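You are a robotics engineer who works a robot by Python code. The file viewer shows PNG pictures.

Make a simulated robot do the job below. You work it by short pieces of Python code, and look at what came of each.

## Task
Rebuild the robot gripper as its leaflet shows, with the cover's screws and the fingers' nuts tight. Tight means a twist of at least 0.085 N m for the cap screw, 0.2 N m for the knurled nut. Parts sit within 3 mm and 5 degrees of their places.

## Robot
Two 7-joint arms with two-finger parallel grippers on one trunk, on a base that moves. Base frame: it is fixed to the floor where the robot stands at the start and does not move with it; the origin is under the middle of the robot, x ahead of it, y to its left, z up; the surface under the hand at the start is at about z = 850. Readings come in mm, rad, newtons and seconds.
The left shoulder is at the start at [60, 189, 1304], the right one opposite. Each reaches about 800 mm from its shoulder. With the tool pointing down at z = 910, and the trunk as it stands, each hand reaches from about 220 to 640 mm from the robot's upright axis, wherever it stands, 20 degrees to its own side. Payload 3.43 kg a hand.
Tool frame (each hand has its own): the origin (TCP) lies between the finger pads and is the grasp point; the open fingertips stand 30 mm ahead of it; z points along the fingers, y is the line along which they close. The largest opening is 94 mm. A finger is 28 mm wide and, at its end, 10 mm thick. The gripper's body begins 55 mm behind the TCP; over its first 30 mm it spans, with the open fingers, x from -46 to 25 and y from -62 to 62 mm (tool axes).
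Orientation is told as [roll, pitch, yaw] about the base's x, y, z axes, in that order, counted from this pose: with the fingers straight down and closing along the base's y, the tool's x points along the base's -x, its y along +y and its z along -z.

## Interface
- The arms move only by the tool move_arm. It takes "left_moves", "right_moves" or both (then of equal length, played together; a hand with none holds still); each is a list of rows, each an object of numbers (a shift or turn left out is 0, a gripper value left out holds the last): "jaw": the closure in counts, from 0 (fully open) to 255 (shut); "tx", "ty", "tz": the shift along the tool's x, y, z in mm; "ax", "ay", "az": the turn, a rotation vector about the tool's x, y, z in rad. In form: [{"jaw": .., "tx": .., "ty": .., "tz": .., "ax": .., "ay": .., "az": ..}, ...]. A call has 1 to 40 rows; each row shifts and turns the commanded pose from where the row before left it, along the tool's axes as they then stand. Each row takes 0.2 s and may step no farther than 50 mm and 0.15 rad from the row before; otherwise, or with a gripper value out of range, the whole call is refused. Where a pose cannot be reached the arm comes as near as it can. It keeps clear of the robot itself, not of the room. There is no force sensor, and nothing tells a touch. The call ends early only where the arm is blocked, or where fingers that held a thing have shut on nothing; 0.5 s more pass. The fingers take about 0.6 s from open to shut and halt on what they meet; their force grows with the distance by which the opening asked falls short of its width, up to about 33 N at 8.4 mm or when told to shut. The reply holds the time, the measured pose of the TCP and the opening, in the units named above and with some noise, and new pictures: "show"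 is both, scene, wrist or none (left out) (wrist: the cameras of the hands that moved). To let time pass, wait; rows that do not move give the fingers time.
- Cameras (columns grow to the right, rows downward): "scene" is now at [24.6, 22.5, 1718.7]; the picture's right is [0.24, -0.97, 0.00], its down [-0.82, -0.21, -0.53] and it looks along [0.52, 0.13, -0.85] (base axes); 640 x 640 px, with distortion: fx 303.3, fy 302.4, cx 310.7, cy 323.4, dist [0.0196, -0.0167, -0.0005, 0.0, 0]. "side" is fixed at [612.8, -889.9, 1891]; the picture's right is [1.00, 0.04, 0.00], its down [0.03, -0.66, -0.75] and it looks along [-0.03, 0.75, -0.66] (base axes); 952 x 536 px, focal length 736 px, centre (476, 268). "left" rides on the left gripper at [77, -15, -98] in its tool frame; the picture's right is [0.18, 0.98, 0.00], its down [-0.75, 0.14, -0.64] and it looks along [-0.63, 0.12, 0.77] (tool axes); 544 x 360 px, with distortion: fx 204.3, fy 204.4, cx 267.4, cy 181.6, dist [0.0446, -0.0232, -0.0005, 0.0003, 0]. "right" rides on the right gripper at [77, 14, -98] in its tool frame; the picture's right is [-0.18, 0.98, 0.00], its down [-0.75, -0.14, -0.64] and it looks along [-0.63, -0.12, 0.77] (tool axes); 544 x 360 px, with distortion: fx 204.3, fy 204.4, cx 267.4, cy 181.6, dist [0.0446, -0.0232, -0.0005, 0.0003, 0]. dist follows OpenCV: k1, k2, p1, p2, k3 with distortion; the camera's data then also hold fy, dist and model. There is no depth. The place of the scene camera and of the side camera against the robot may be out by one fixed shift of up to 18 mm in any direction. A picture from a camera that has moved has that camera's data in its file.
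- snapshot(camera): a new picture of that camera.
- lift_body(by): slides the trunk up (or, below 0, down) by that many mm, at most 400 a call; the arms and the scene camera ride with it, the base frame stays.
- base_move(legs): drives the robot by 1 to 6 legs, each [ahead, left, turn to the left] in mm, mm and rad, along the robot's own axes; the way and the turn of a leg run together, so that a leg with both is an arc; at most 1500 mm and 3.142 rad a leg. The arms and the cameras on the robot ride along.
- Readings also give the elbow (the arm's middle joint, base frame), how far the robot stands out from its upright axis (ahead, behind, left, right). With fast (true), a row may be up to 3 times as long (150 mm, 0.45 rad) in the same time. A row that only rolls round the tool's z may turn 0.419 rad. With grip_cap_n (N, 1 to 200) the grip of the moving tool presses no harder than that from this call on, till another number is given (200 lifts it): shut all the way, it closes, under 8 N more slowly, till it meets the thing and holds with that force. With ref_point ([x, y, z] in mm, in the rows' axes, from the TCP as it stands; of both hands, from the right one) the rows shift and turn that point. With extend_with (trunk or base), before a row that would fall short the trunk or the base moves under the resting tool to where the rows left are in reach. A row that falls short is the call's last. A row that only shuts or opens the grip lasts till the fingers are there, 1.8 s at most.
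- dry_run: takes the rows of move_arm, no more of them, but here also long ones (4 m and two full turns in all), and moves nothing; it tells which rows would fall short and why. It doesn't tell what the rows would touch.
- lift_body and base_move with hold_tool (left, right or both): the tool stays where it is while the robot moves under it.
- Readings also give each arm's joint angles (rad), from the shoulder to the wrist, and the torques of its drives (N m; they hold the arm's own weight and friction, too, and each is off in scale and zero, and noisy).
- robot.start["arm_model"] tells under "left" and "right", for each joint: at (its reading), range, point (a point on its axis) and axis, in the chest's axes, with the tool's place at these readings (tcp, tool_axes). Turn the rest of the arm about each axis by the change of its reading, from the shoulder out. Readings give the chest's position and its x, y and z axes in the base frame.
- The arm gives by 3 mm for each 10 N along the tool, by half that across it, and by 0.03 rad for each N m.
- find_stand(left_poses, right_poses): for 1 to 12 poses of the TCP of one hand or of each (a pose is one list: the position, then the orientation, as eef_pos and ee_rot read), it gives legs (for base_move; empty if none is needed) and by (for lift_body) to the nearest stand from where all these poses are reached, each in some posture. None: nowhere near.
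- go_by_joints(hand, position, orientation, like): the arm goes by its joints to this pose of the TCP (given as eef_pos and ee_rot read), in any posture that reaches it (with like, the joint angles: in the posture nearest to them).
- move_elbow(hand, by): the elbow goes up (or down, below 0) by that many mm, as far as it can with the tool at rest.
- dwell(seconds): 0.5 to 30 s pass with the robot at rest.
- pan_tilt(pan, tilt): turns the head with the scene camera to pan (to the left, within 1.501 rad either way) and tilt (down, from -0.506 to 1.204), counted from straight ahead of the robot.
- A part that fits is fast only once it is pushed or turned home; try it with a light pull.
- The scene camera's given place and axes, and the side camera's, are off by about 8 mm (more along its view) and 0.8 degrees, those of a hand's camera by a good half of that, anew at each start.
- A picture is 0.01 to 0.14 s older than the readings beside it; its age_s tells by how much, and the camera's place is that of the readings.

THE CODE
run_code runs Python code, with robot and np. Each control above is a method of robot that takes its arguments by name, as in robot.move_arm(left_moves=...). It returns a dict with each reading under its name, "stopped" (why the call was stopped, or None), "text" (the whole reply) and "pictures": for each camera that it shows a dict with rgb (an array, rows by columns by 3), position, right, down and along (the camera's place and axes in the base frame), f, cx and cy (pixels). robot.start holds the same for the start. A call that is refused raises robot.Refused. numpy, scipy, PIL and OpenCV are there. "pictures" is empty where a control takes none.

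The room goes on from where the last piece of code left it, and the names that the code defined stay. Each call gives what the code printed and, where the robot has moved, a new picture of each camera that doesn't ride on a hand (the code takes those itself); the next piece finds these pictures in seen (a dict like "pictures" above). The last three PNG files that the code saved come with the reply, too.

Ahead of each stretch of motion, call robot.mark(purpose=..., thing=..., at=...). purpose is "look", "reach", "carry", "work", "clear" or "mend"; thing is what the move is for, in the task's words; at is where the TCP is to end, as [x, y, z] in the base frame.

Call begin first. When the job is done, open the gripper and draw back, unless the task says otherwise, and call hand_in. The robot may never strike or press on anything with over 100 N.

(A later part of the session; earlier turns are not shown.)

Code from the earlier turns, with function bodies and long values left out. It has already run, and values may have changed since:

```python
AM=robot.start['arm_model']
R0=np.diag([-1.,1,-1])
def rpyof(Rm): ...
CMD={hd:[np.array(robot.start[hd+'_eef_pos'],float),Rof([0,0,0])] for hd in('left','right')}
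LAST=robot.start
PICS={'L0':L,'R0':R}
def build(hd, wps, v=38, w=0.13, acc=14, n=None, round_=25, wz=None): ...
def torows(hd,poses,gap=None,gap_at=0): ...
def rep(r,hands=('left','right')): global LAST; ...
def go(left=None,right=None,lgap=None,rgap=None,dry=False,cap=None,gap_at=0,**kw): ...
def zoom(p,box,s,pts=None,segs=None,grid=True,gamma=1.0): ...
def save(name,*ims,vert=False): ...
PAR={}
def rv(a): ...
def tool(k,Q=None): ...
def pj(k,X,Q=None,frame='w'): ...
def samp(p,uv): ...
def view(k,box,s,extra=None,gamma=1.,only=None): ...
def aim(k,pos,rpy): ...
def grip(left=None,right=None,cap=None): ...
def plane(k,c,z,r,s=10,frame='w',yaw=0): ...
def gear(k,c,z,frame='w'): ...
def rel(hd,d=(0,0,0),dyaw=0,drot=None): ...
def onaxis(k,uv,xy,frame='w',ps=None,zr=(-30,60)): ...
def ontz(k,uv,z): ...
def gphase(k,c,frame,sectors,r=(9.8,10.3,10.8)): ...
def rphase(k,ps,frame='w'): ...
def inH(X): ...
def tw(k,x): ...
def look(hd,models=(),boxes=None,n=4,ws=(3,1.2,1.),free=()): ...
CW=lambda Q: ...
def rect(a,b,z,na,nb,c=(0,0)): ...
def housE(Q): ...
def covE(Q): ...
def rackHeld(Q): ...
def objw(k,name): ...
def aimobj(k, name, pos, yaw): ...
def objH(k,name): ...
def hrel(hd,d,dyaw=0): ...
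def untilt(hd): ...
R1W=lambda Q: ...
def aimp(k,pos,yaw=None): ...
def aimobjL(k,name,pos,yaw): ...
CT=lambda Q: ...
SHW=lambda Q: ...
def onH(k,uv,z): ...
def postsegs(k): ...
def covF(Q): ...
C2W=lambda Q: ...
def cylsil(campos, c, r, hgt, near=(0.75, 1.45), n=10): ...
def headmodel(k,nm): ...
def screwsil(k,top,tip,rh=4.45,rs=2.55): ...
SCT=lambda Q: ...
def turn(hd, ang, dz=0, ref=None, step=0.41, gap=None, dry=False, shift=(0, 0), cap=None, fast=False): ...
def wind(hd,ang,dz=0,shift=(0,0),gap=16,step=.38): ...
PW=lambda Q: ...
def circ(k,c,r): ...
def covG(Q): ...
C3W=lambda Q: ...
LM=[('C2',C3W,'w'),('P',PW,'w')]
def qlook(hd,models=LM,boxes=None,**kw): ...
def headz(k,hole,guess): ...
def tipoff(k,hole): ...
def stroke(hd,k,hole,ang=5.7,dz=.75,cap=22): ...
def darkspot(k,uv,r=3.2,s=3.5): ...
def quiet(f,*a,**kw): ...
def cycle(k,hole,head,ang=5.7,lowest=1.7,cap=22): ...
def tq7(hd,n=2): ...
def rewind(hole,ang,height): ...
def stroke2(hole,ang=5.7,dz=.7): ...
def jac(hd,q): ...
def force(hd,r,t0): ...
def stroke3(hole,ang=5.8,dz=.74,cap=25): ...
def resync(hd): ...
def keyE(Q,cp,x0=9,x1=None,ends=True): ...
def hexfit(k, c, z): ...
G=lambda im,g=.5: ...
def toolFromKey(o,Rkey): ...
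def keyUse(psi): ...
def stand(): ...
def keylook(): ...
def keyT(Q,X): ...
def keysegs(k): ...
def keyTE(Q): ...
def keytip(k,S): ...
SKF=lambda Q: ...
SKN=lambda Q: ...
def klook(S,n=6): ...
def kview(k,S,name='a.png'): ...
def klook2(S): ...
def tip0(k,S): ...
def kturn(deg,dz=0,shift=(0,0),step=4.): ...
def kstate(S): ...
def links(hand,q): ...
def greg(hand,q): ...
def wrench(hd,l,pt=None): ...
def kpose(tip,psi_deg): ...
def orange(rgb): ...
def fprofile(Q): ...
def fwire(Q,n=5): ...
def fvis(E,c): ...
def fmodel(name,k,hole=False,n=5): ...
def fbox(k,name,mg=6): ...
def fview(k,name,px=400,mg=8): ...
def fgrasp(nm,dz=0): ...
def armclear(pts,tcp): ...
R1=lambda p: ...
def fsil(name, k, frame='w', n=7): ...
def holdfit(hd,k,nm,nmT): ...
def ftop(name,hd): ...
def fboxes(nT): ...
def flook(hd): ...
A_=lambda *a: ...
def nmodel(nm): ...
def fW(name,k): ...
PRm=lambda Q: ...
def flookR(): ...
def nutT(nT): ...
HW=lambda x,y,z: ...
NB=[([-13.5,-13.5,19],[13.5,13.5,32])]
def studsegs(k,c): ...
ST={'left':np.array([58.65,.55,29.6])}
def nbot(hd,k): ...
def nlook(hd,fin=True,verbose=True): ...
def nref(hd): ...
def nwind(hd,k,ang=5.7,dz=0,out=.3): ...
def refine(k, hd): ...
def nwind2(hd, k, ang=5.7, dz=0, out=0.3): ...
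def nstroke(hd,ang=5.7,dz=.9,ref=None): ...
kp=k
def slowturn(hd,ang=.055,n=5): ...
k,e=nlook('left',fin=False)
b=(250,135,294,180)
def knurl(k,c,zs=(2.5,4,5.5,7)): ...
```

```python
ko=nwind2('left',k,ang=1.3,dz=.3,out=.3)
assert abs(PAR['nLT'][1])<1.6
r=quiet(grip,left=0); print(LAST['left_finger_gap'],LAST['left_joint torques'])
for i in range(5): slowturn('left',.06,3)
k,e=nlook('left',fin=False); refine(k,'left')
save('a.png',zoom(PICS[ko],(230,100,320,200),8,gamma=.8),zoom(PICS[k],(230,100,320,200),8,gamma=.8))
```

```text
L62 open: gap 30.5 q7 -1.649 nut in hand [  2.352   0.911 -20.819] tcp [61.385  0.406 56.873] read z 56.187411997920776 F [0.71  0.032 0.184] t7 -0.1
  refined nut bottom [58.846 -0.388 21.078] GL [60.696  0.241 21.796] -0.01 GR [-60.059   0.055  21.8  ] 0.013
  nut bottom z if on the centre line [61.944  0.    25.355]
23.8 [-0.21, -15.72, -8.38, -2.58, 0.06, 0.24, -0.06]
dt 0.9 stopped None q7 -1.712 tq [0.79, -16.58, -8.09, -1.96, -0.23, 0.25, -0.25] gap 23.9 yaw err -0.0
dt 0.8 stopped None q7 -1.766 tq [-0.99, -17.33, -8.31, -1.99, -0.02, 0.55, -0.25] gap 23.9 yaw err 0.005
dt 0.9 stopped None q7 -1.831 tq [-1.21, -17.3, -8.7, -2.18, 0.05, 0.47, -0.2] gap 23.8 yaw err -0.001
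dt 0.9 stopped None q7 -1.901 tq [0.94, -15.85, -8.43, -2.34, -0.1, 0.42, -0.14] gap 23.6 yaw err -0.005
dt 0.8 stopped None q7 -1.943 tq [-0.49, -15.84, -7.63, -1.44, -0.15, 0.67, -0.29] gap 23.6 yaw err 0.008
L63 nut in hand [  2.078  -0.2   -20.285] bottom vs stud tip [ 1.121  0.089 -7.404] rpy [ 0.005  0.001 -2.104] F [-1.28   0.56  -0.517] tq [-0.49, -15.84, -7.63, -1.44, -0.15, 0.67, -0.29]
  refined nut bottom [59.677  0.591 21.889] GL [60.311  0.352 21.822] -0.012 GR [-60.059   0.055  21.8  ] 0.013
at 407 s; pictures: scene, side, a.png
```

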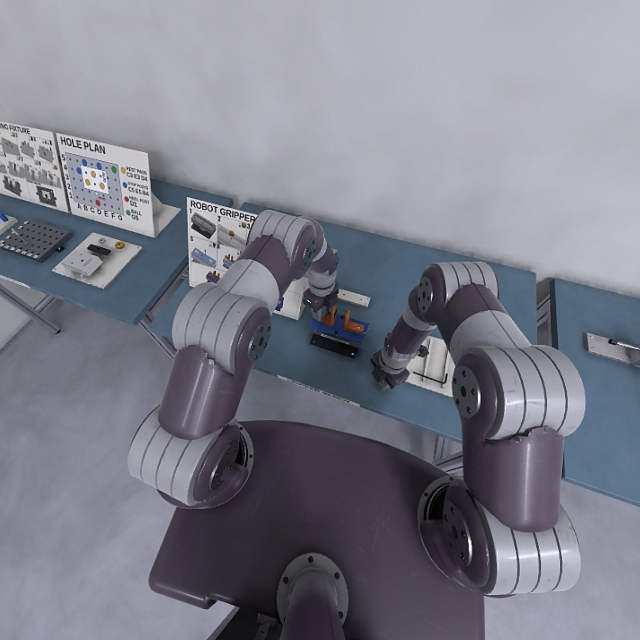

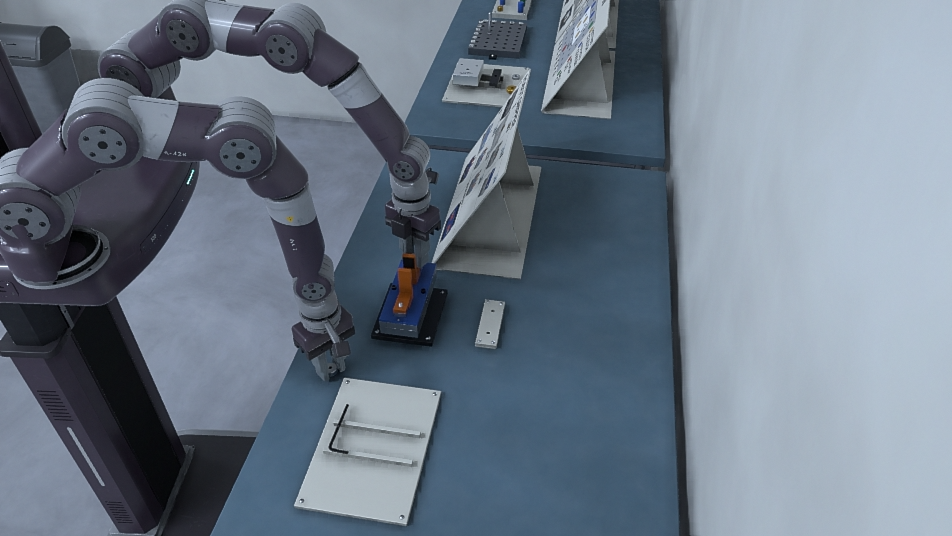

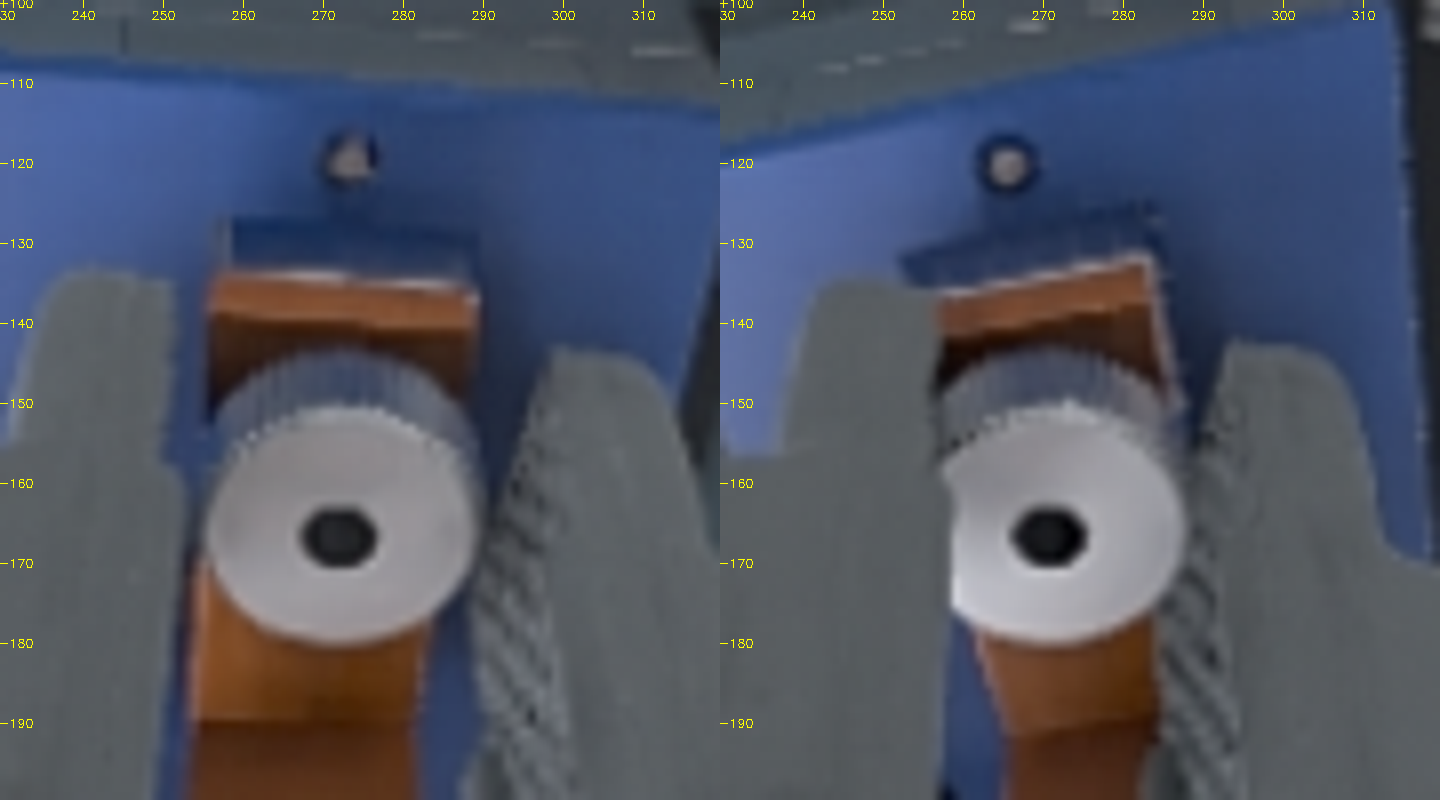

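```python
def rowsturn(hd,az):
    p,Rm=CMD[hd]; t0=LAST['t']
    r_=robot.move_arm(**{hd+'_moves':[dict(az=float(a)) for a in az]}); CMD[hd]=[p,Rm@rv([0,0,sum(az)])]; quiet(rep,r_,[hd])
    print('dt',round(LAST['t']-t0-.2*len(az),2),'stopped',r_['stopped'],'q7',LAST[hd+'_joint angles'][6],'tq',LAST[hd+'_joint torques'],'gap',LAST[hd+'_finger_gap'],'yaw err',round((LAST[hd+'_ee_rot'][2]-rpyof(CMD[hd][1])[2]+np.pi)%(2*np.pi)-np.pi,3))
rowsturn('left',[.08,.12,.08,.02,.01,.01])
rowsturn('left',[.08,.12,.08,.02,.01,.01])
k,e=nlook('left',fin=False); refine(k,'left')
```

```text
dt 0.2 stopped None q7 -2.271 tq [0.48, -15.29, -7.45, -1.56, -0.25, 0.91, -0.26] gap 24.0 yaw err 0.003
dt 0.1 stopped None q7 -2.585 tq [0.11, -16.03, -7.22, -1.58, -0.42, 0.59, -0.47] gap 23.6 yaw err 0.006
L64 nut in hand [  0.408  -0.189 -20.467] bottom vs stud tip [ 1.076  0.772 -7.941] rpy [ 0.007 -0.    -2.742] F [-1.57   1.334 -0.826] tq [0.11, -16.03, -7.22, -1.58, -0.42, 0.59, -0.47]
  refined nut bottom [59.639  1.327 21.562] GL [61.074  0.128 21.8  ] -0.007 GR [-59.544   0.21   21.816] -0.004
at 410 s; pictures: scene, side
```

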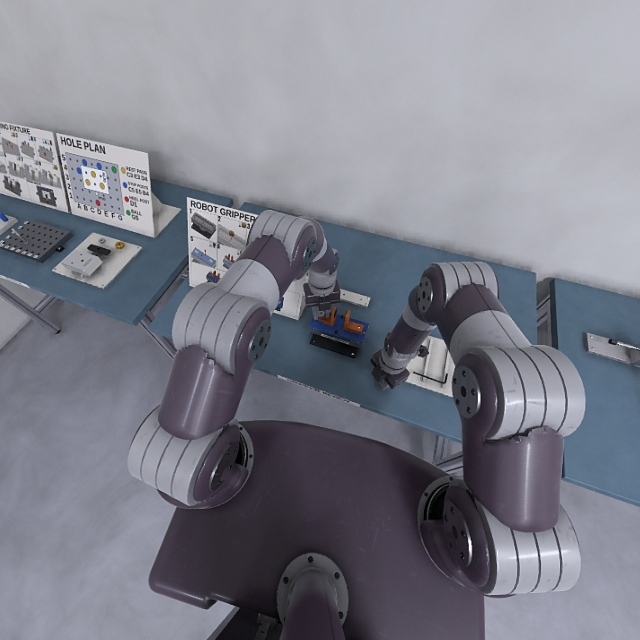

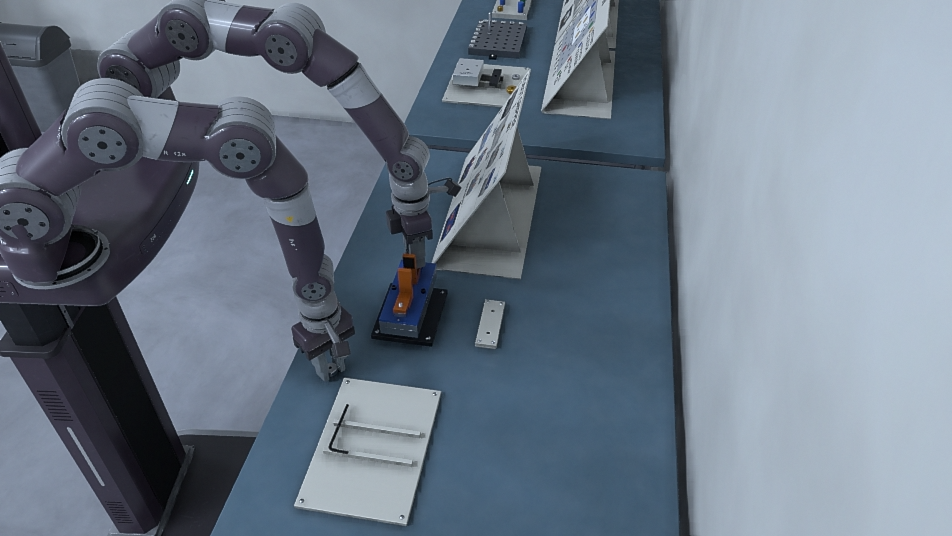

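```python
rowsturn('left',[.08,.12,.08,.02,.01,.008])
k,e=nlook('left',fin=False); refine(k,'left')
save('a.png',view(k,(180,60,400,230),6))
```

```text
dt 0.1 stopped None q7 -2.915 tq [0.84, -16.14, -7.9, -1.99, -0.32, 0.35, -0.19] gap 24.1 yaw err -0.002
L65 nut in hand [  0.1    -0.128 -20.458] bottom vs stud tip [ 1.015  1.251 -7.418] rpy [ 0.005  0.005 -3.069] F [ 0.686  2.019 -1.344] tq [0.84, -16.14, -7.9, -1.99, -0.32, 0.35, -0.19]
  refined nut bottom [59.651  1.456 21.813] GL [60.591  0.311 21.827] -0.022 GR [-59.863   0.478  21.843] -0.005
at 411 s; pictures: scene, side, a.png
```

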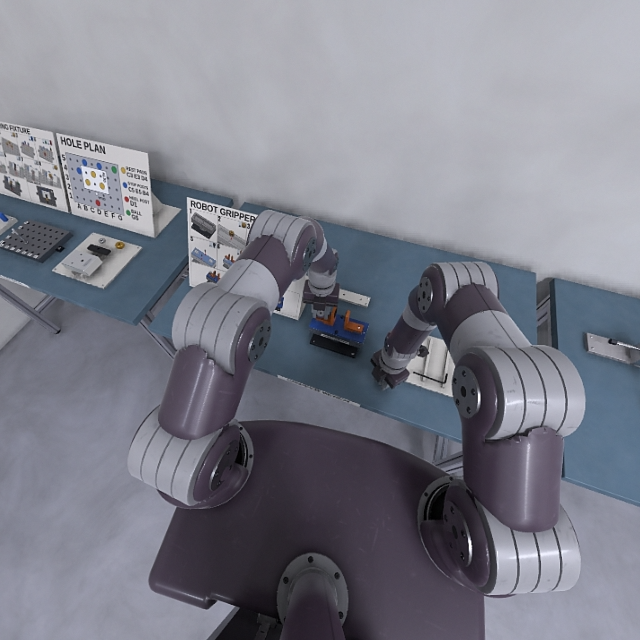

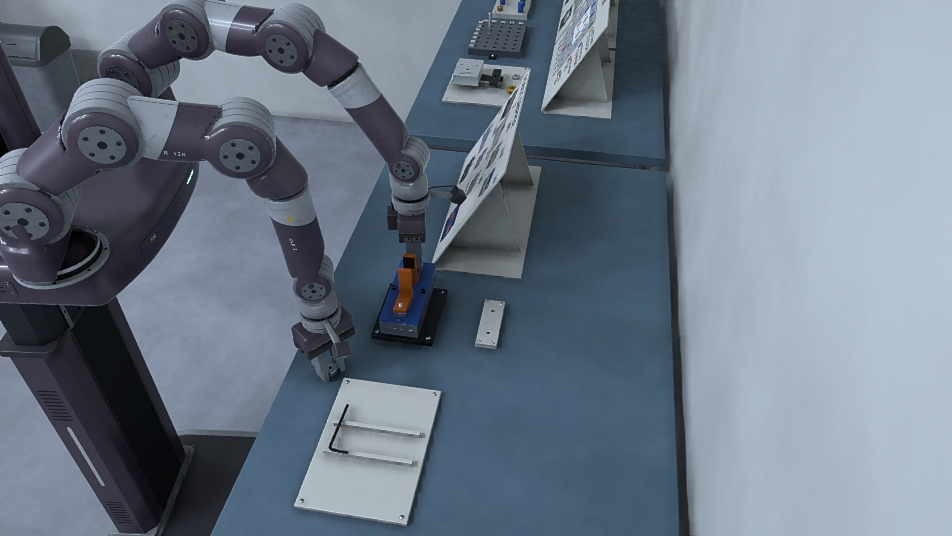

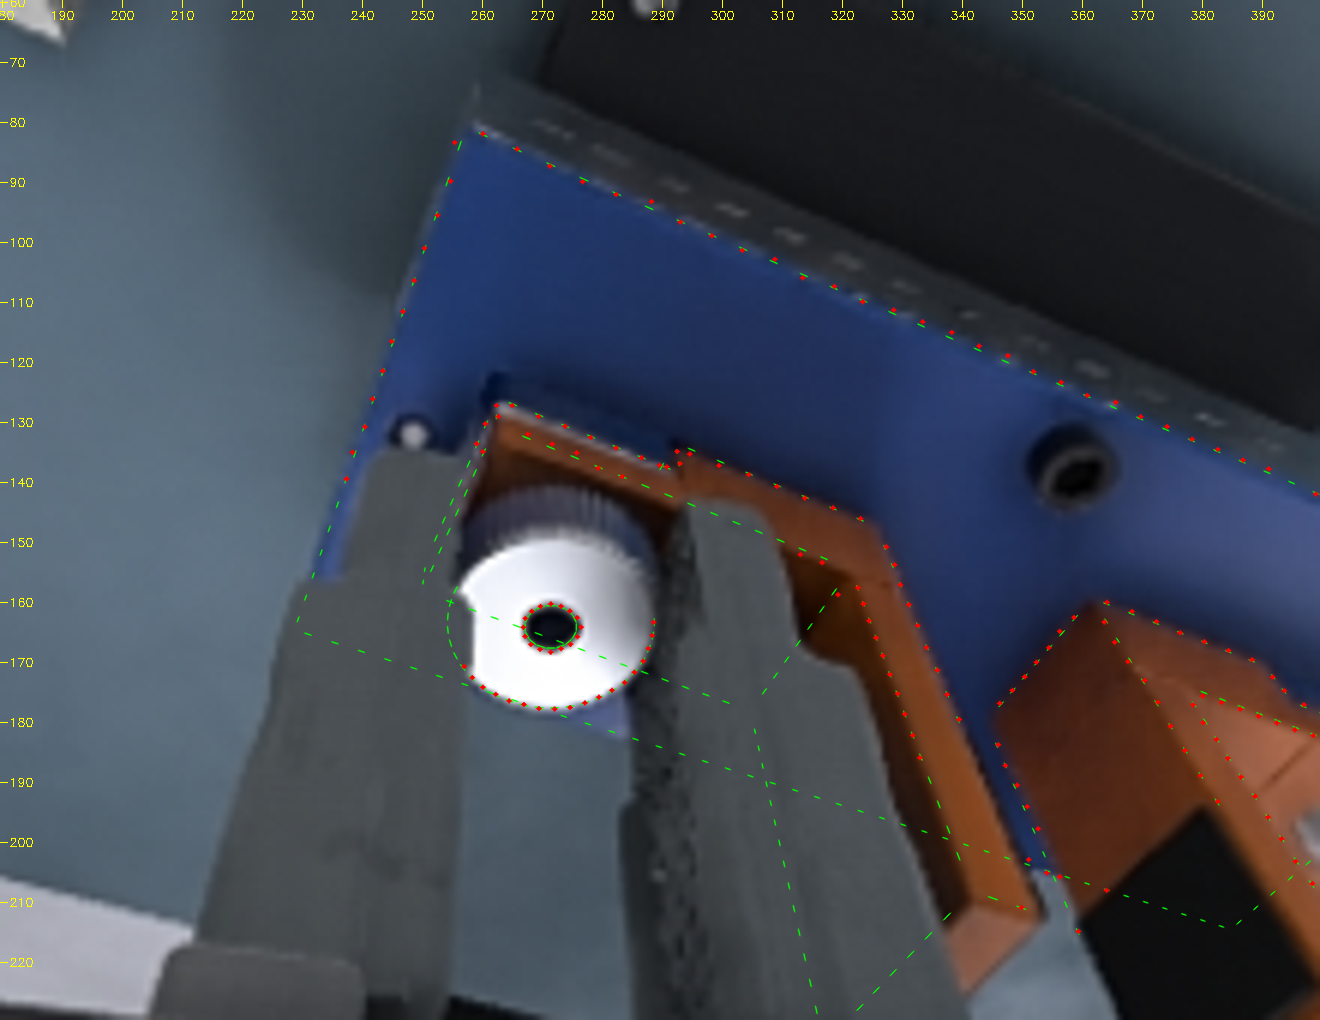

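```python
kR=qlook('right',()); offR=CMD['right'][0]-tool(kR)[0]; print(offR)
wl=[hrel('left',(1,0,22)),hrel('left',(18,8,58)),(np.array([375,295,1060.]),None)]
wr=[rel('right',(0,0,35)),(CMD['right'][0]+[25,20,110],[0,0,2.7]),(HW(-78,8,29.6+35.5+30)+offR,[0,0,3.17]),(HW(-61.5,0,29.6+35.5+22)+offR,[0,0,3.22])]
go(left=wl,right=wr,w=.13,v=30,acc=9,round_=12,dry=True)
robot.mark(purpose='clear',thing='first knurled nut',at=[375,295,1060])
r=grip(left=30)
assert LAST['left_finger_gap']>28
robot.mark(purpose='carry',thing='second knurled nut onto its stud',at=R1(HW(-60,0,29.6+35.5)))
PL=build('left',wl,w=.13,v=34,acc=10,round_=12); PR=build('right',wr,w=.13,v=30,acc=9,round_=12)
PL+=[PL[-1]]*(len(PR)-len(PL)); print(len(PL),len(PR),[int(np.linalg.norm((a[0]-b[0])[:2])) for a,b in zip(PL,PR)])
r=robot.move_arm(left_moves=torows('left',PL),right_moves=torows('right',PR)); CMD['left']=list(PL[-1]); CMD['right']=list(PR[-1]); rep(r)
assert not r['stopped']
k=qlook('right',[LM[0]],NB,n=6,ws=(3,2,1.2,1)); print(k,inH(tool(k)[0]),rpyof(tool(k)[1]),PAR['d_'+k])
refine(k,'right'); print(inH(tool(k)[0]))
save('a.png',view(k,(60,20,400,240),5))
u,v=pj(k,HW(-60,0,26))[0].astype(int); b=(u-15,v-14,u+15,v+14)
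save('b.png',zoom(PICS[k],b,26),zoom(PICS[k],b,26,segs=studsegs(k,(-60,0))))
```

```text
[ 2.705 -2.523 -3.837]
11 left hand would fall short: row 8, 10 (row 8: joint 7 at its end (1 is at the shoulder); short by 13.0 mm and 0.017 rad; no clear posture reaches the last pose from here; it does with the base 100.0 mm ahead and 0.0 to the left; it does with the tool turned by [0.262, 0.017, 0.0] rad about the base axes; with extend_with the robot looks for a place from which the rows are in reach)
t412.2 left [441.7, 180.5, 970.9] [0.005, 0.004, -3.071] gap 29.8 cmd [445.8 179.4 969.3] [ 0.     0.    -3.068] q [-0.161, 0.96, 0.457, 1.133, 0.007, 0.586, -2.915] tq [-0.05, -16.07, -8.7, -2.61, 0.06, 0.08, -0.04]
11 11 [257, 259, 263, 268, 278, 281, 279, 272, 260, 251, 245]
t414.4 left [396.7, 255.5, 1048.7] [-0.016, 0.003, -3.063] gap 29.8 cmd [ 375.  295. 1060.] [ 0.     0.    -3.068] q [-0.01, 0.602, 0.539, 1.442, -0.031, 0.557, -3.025] tq [-0.28, -13.56, -8.55, -2.66, 0.07, 0.17, -0.02]
t414.4 right [347.8, -4.3, 998.1] [0.002, -0.004, 2.784] gap 23.8 cmd [430.6  55.6 996.7] [ 0.     0.    -3.063] q [-0.3, 0.675, 0.564, 1.529, 0.003, 0.375, -2.487] tq [-1.05, -13.51, -8.05, -2.36, -0.1, -0.07, -0.07]
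R136 [-132.913   70.23    85.007] [ 0.002 -0.004  2.784] [ 1.143  1.52  -0.763  0.    -0.     0.   ]
  refined nut bottom [-132.501   71.193   49.082] GL [61.13   0.117 21.804] -0.031 GR [-58.229  -0.709  21.834] -0.007
[-132.881   70.298   84.815]
at 414 s; pictures: scene, side, a.png, b.png
```

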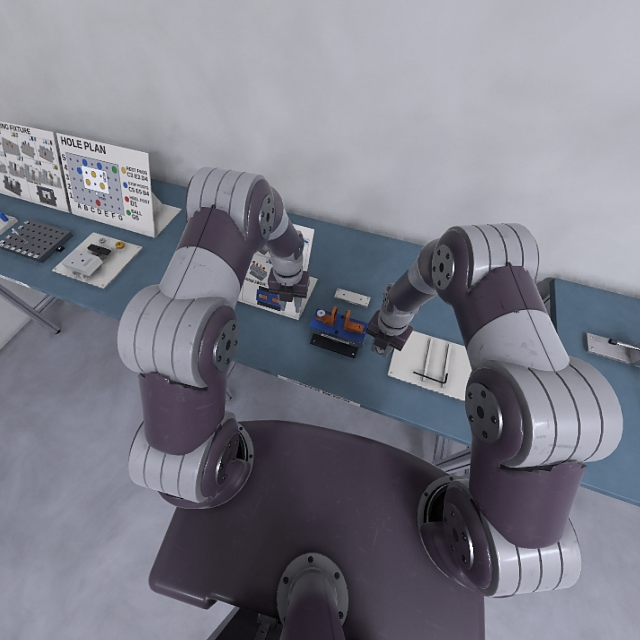

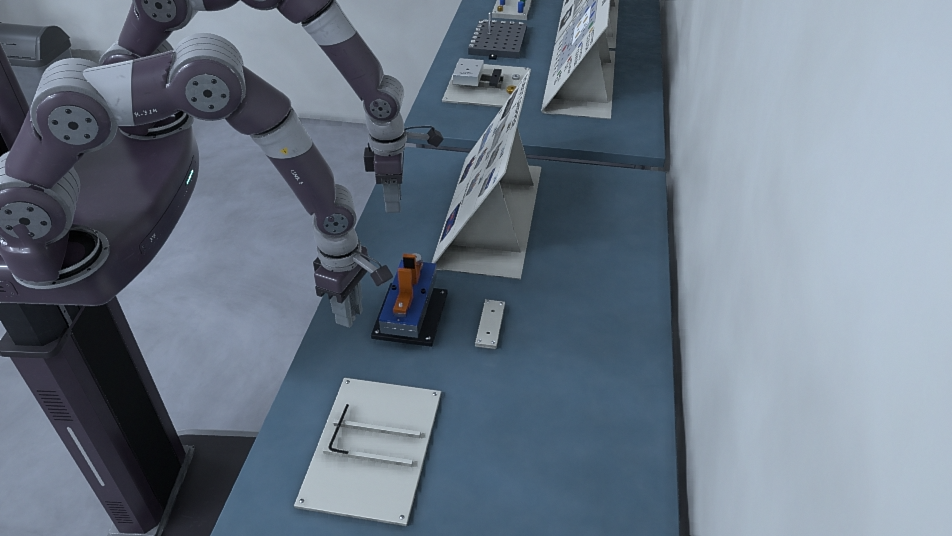

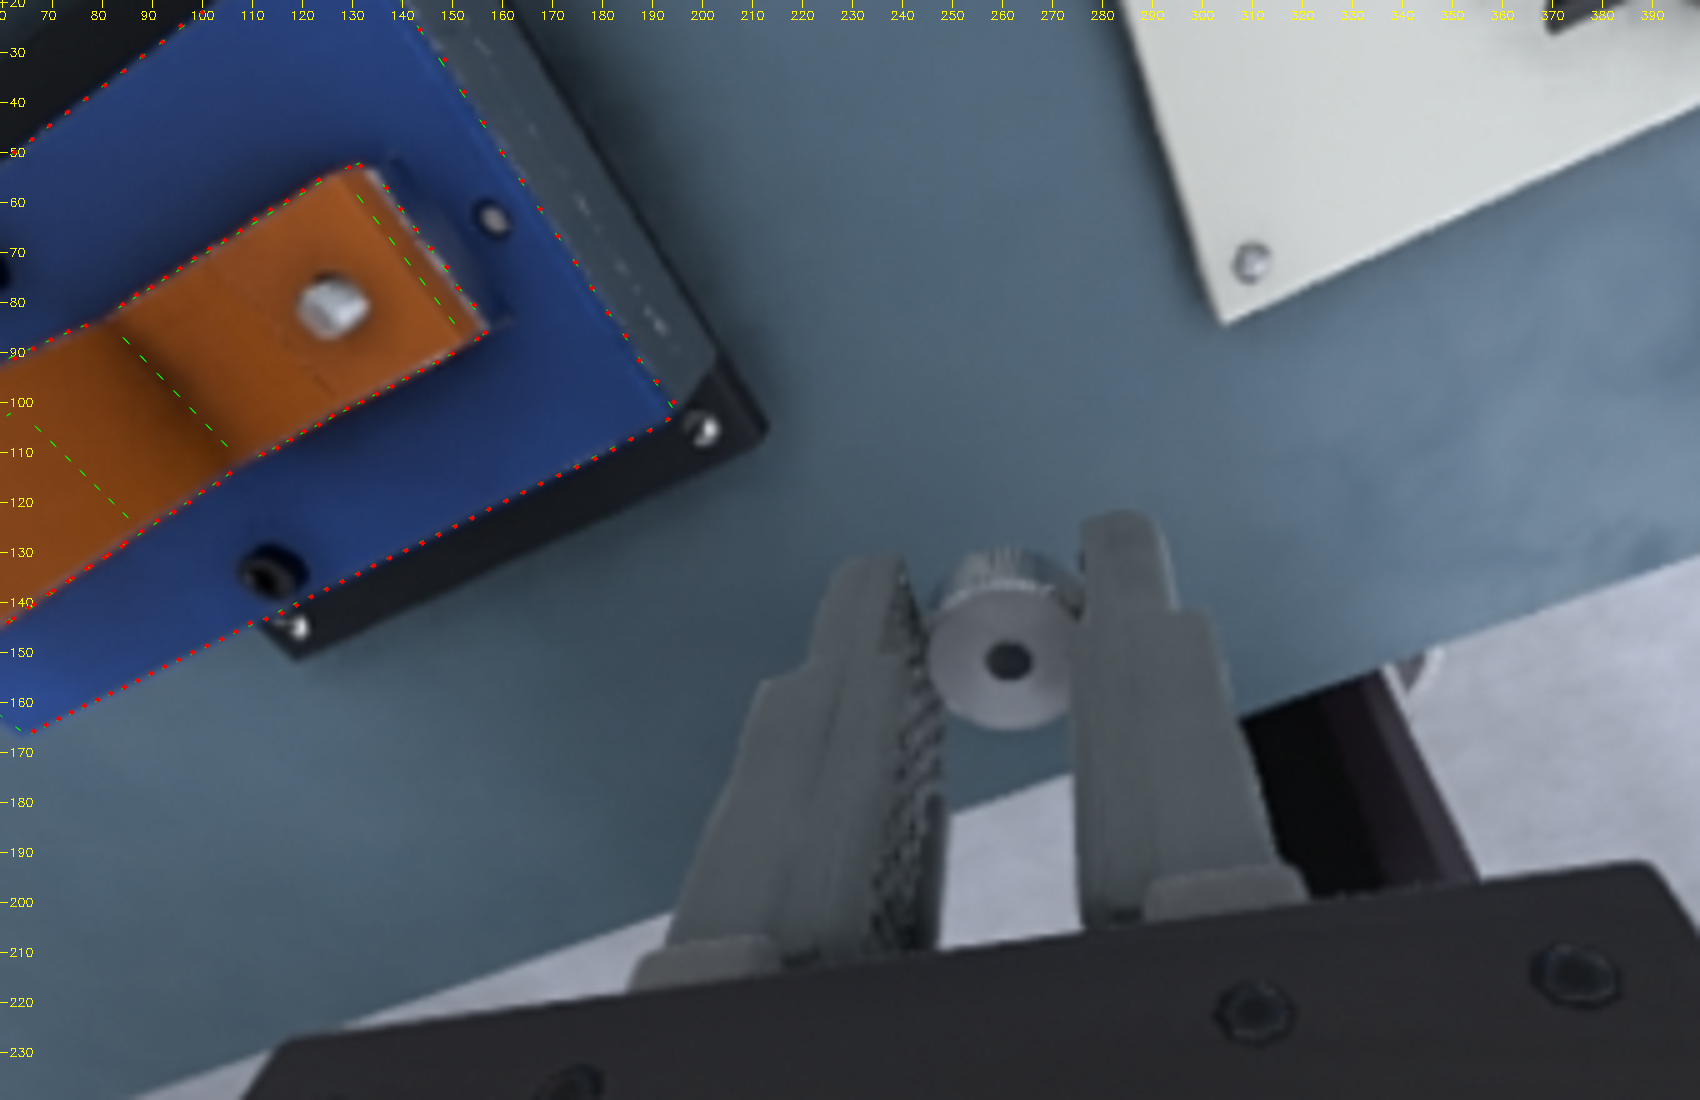

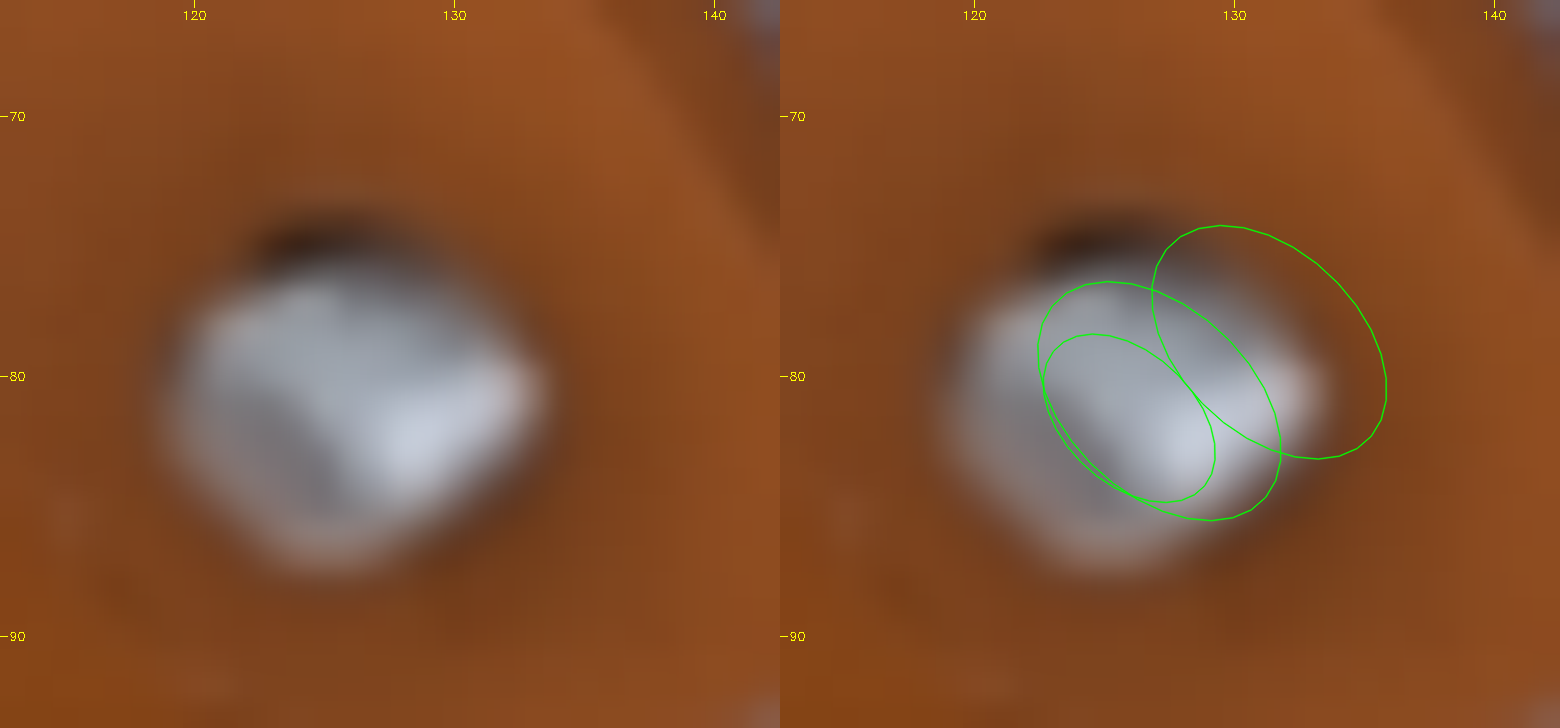

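```python
print(r['text'][:600])
j=int(np.argmin([np.linalg.norm(p-offR-np.array(LAST['right_eef_pos'])) for p,_ in PR])); print(j,PR[j][0]-offR,rpyof(PR[j][1]))
CMD['right']=list(PR[j]); resync('left')
wl=[(np.array([370,300,1060.]),[0,0,-2.55])]
wr=[(HW(-78,8,29.6+35.5+28)+offR,[0,0,3.17]),(HW(-61,0,29.6+35.5+22)+offR,[0,0,3.22])]
n=max(len(build('left',wl,w=.13,v=30,acc=9)),len(build('right',wr,w=.13,v=30,acc=9,round_=12)))
d=robot.dry_run(left_moves=torows('left',build('left',wl,w=.13,v=30,acc=9,n=n)),right_moves=torows('right',build('right',wr,w=.13,v=30,acc=9,round_=12,n=n)))['text']; print(d)
assert d.startswith('every row')
r=go(left=wl,right=wr,w=.13,v=30,acc=9,round_=12)
k=qlook('right',[LM[0]],NB,n=6,ws=(3,2,1.2,1)); print(k,inH(tool(k)[0]),rpyof(tool(k)[1]),PAR['d_'+k])
refine(k,'right'); print(inH(tool(k)[0]))
save('a.png',view(k,(60,20,400,240),5))
u,v=pj(k,HW(-60,0,26))[0].astype(int); b=(u-15,v-14,u+15,v+14)
save('b.png',zoom(PICS[k],b,26),zoom(PICS[k],b,26,segs=studsegs(k,(-60,0))))
```

```text
t: 414.4
left_eef_pos: [396.7, 255.5, 1048.7]
left_ee_rot: [-0.016, 0.003, -3.063]
left_finger_gap: 29.8
left_joint angles: [-0.01, 0.602, 0.539, 1.442, -0.031, 0.557, -3.025]
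left_joint torques: [-0.28, -13.56, -8.55, -2.66, 0.07, 0.17, -0.02]
left_elbow: [222.0, 253.4, 1466.6]
left hand out of reach, approached as far as the arm can: row 6 (row 6: joint 7 at its end (1 is at the shoulder); short by 21.0 mm and 0.017 rad)
right_eef_pos: [347.8, -4.3, 998.1]
right_ee_rot: [0.002, -0.004, 2.784]
right_finger_gap: 23.8
right_joint angles: [-0.3, 0.675, 0.564, 1.529, 0.003, 0.375, -2.487]
right_j
5 [347.565  -4.452 998.912] [0.    0.    2.788]
every row is in reach
t416.9 left [370.2, 298.9, 1059.3] [0.0, 0.0, -2.552] gap 29.8 cmd [ 370.  300. 1060.] [ 0.    0.   -2.55] q [0.106, 0.499, 0.578, 1.548, 0.0, 0.513, -2.655] tq [-0.38, -12.48, -8.31, -2.67, 0.04, 0.15, -0.04]
t416.9 right [428.7, 60.1, 998.1] [-0.007, -0.006, -3.067] gap 23.8 cmd [430.7  56.1 996.7] [ 0.     0.    -3.063] q [-0.375, 0.97, 0.36, 1.143, 0.012, 0.672, -2.854] tq [-1.42, -17.4, -8.93, -2.9, -0.1, -0.16, -0.11]
R137 [-60.823  -0.645  85.29 ] [-0.005 -0.007 -3.066] [-0.266 -0.375 -0.524 -0.    -0.    -0.   ]
  refined nut bottom [-60.536   0.415  49.316] GL [60.136  0.235 21.816] -0.022 GR [-59.701   0.076  21.818] -0.003
[-60.739  -0.719  85.044]
at 417 s; pictures: scene, side, a.png, b.png
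```

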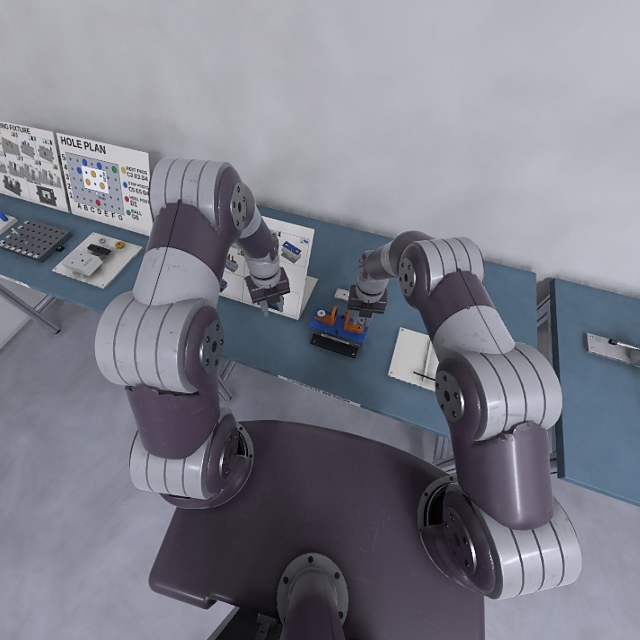

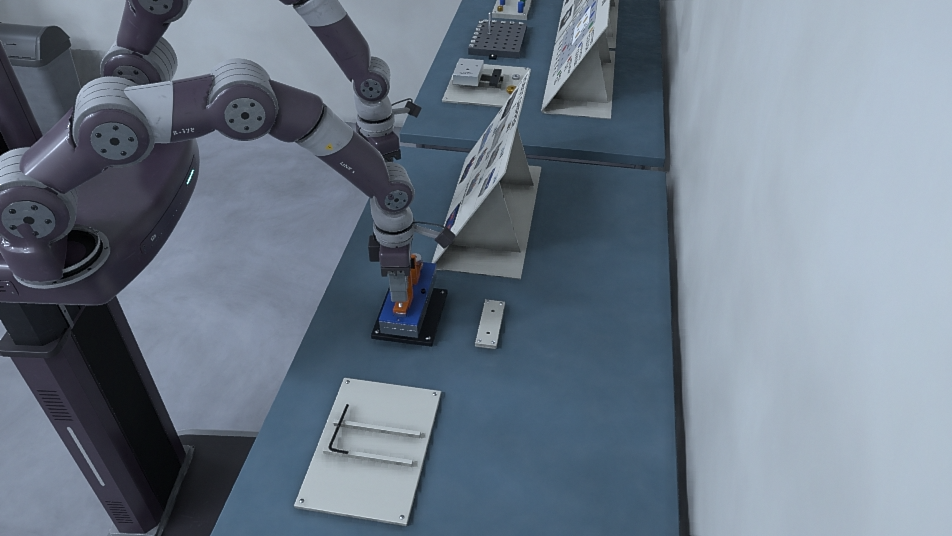

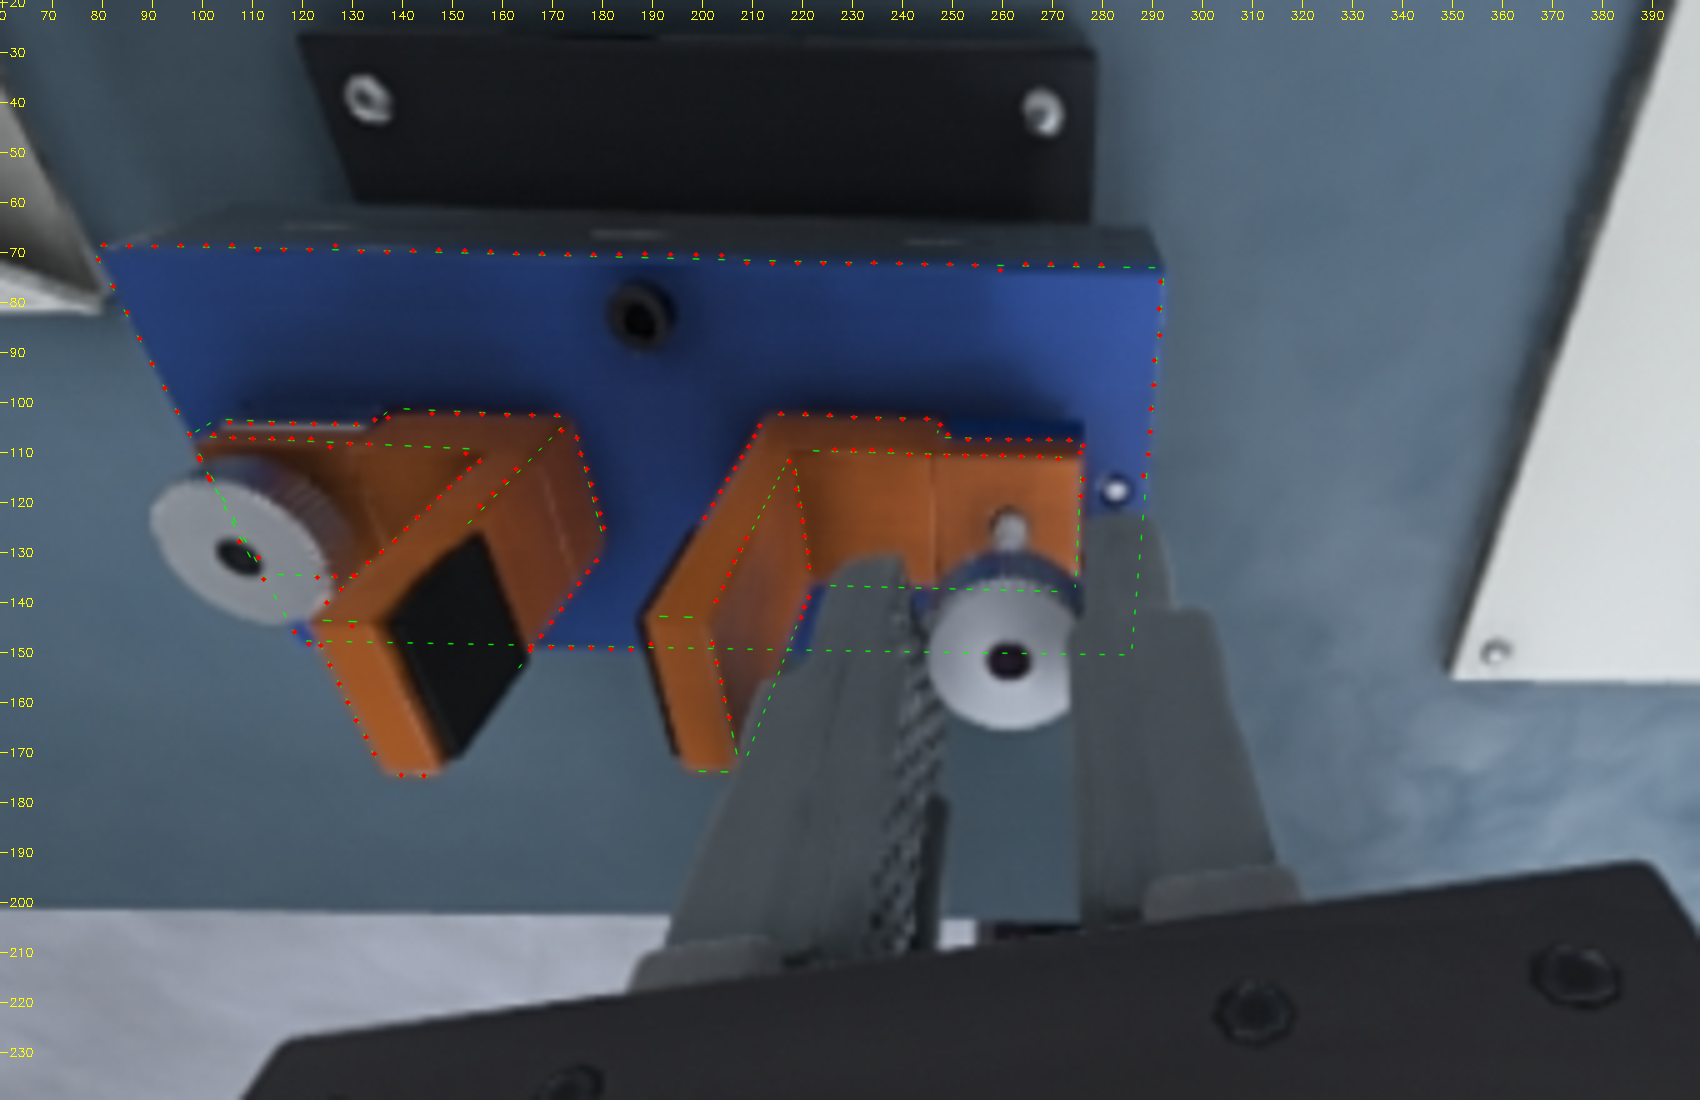

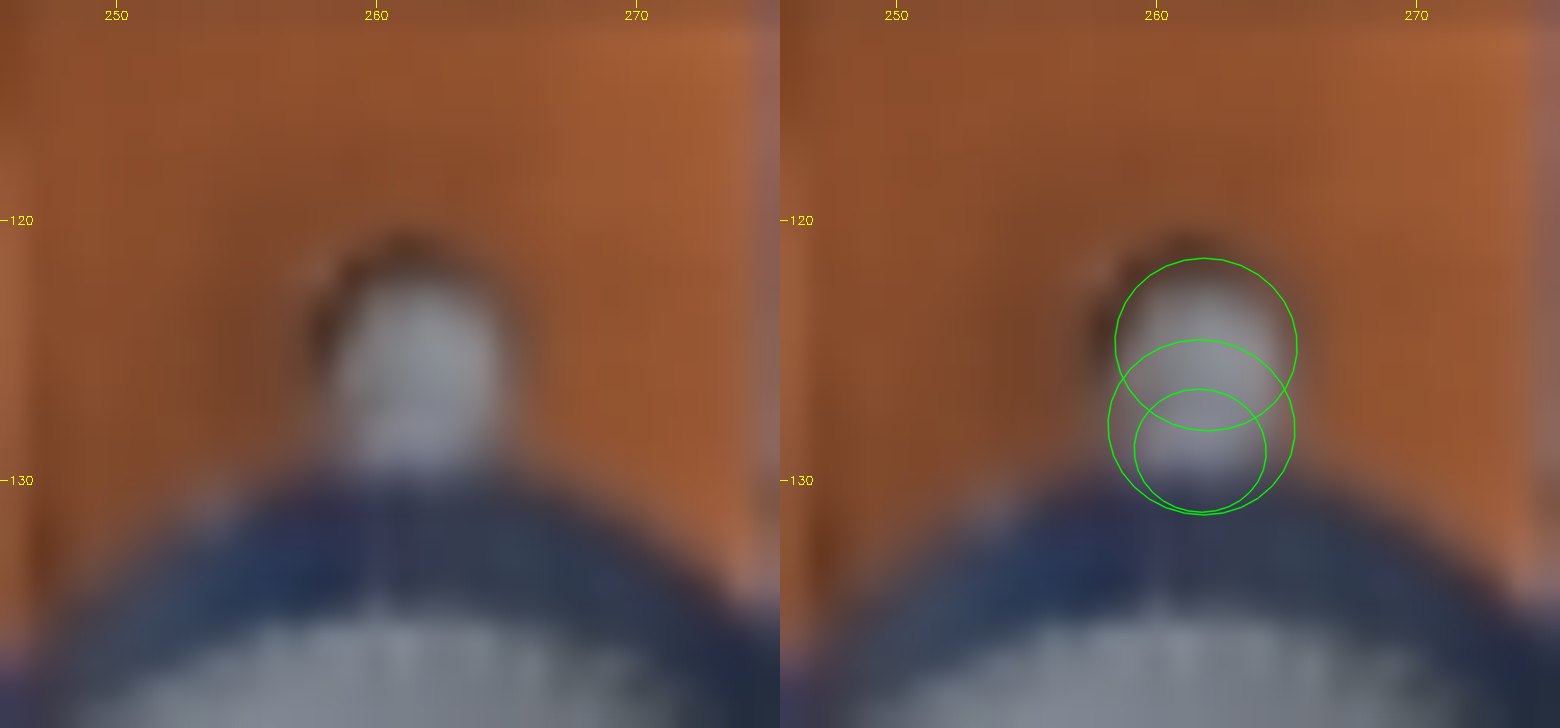

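```python
ST['right']=np.array([-59.85,.45,29.6])
e=inH(nbot('right',k))-ST['right']; print(e)
r=quiet(go,right=[hrel('right',(-e[0],-e[1],-8)),hrel('right',(-e[0],-e[1],-e[2]+1.3))],acc=5,round_=3)
k,e=nlook('right')
save('a.png',view(k,(150,50,340,220),5))
```

```text
[-0.686 -0.035 19.716]
R138 nut in hand [  0.798  -0.193 -20.766] bottom vs stud tip [0.171 1.622 1.089] rpy [-0.007 -0.007 -3.067] F [-0.346  0.572  0.599] tq [-1.91, -16.62, -9.44, -3.6, -0.14, -0.03, -0.16]
at 418 s; pictures: scene, side, a.png
```

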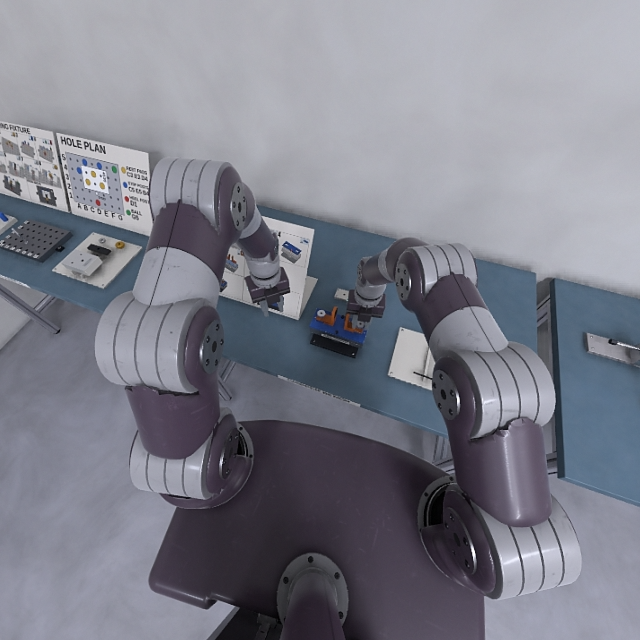

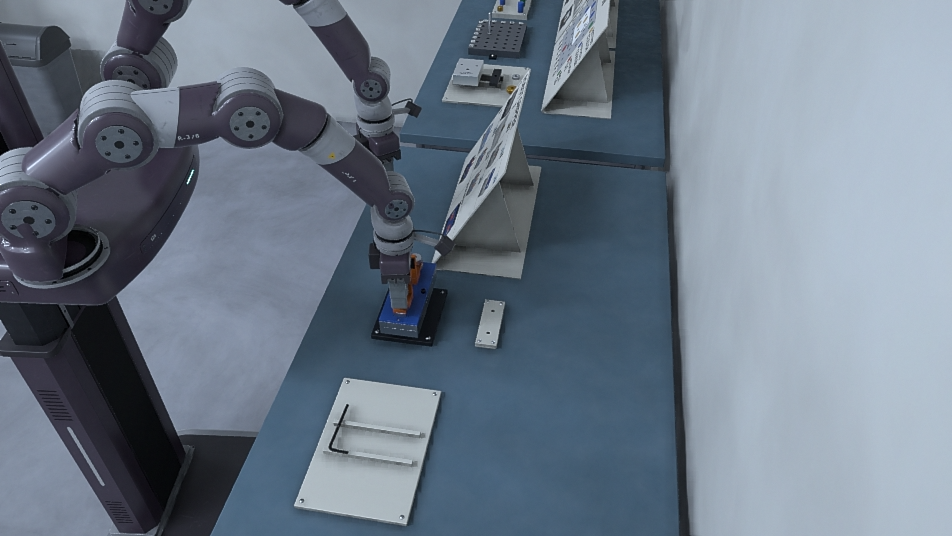

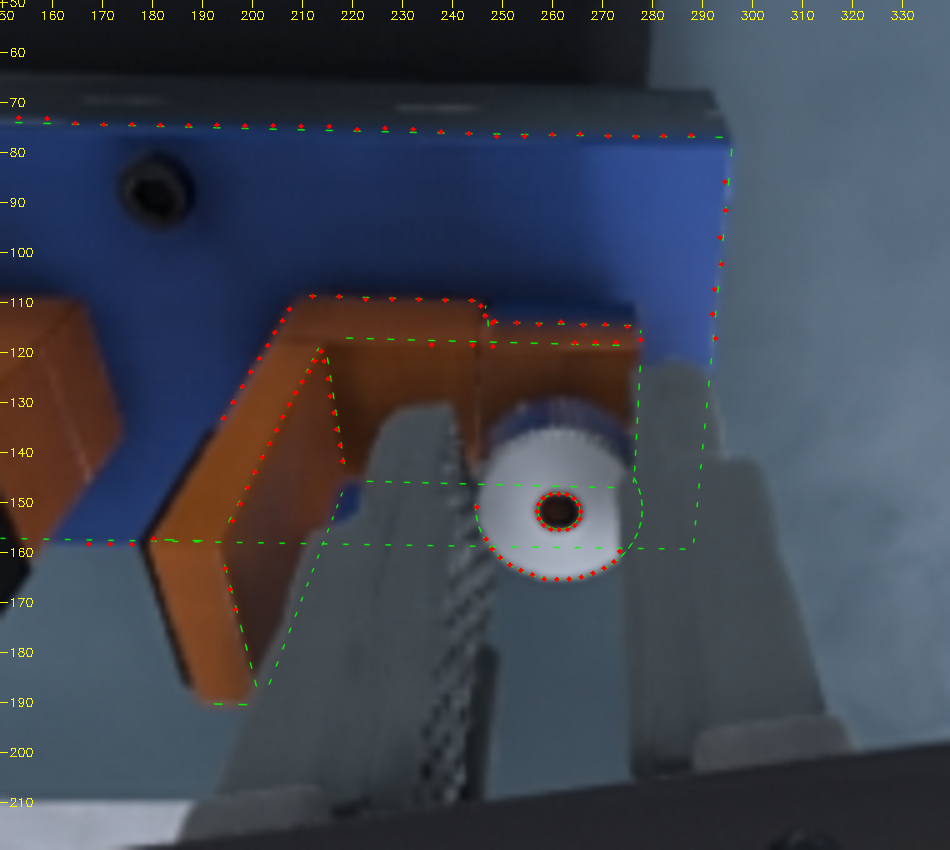

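```python
r=quiet(go,right=[hrel('right',(-.15,-1.3,-.3)),hrel('right',(-.15,-1.3,-2.3))],n=3,round_=.3)
k,e=nlook('right')
if np.linalg.norm(e[:2])<1.0 and wrench('right',LAST)[0][2]>-2:
    r=quiet(go,right=[hrel('right',(-e[0]*.6,-e[1]*.6,-.4)),hrel('right',(-e[0]*.6,-e[1]*.6,-3.5-e[2]))],n=3,round_=.2)
    k,e=nlook('right')
save('a.png',view(k,(150,50,340,220),5))
```

```text
R139 nut in hand [  0.786  -0.172 -20.777] bottom vs stud tip [ 0.049 -0.092 -0.283] rpy [-0.007 -0.007 -3.066] F [-0.16  -0.459  0.925] tq [-1.31, -16.77, -9.65, -3.45, -0.21, -0.01, -0.1]
R140 nut in hand [  0.837  -0.177 -20.796] bottom vs stud tip [ 0.229  0.376 -2.914] rpy [-0.005 -0.008 -3.066] F [ 2.798 -1.253 -2.761] tq [0.33, -17.33, -9.08, -3.25, -0.31, -0.61, -0.18]
at 420 s; pictures: scene, side, a.png
```

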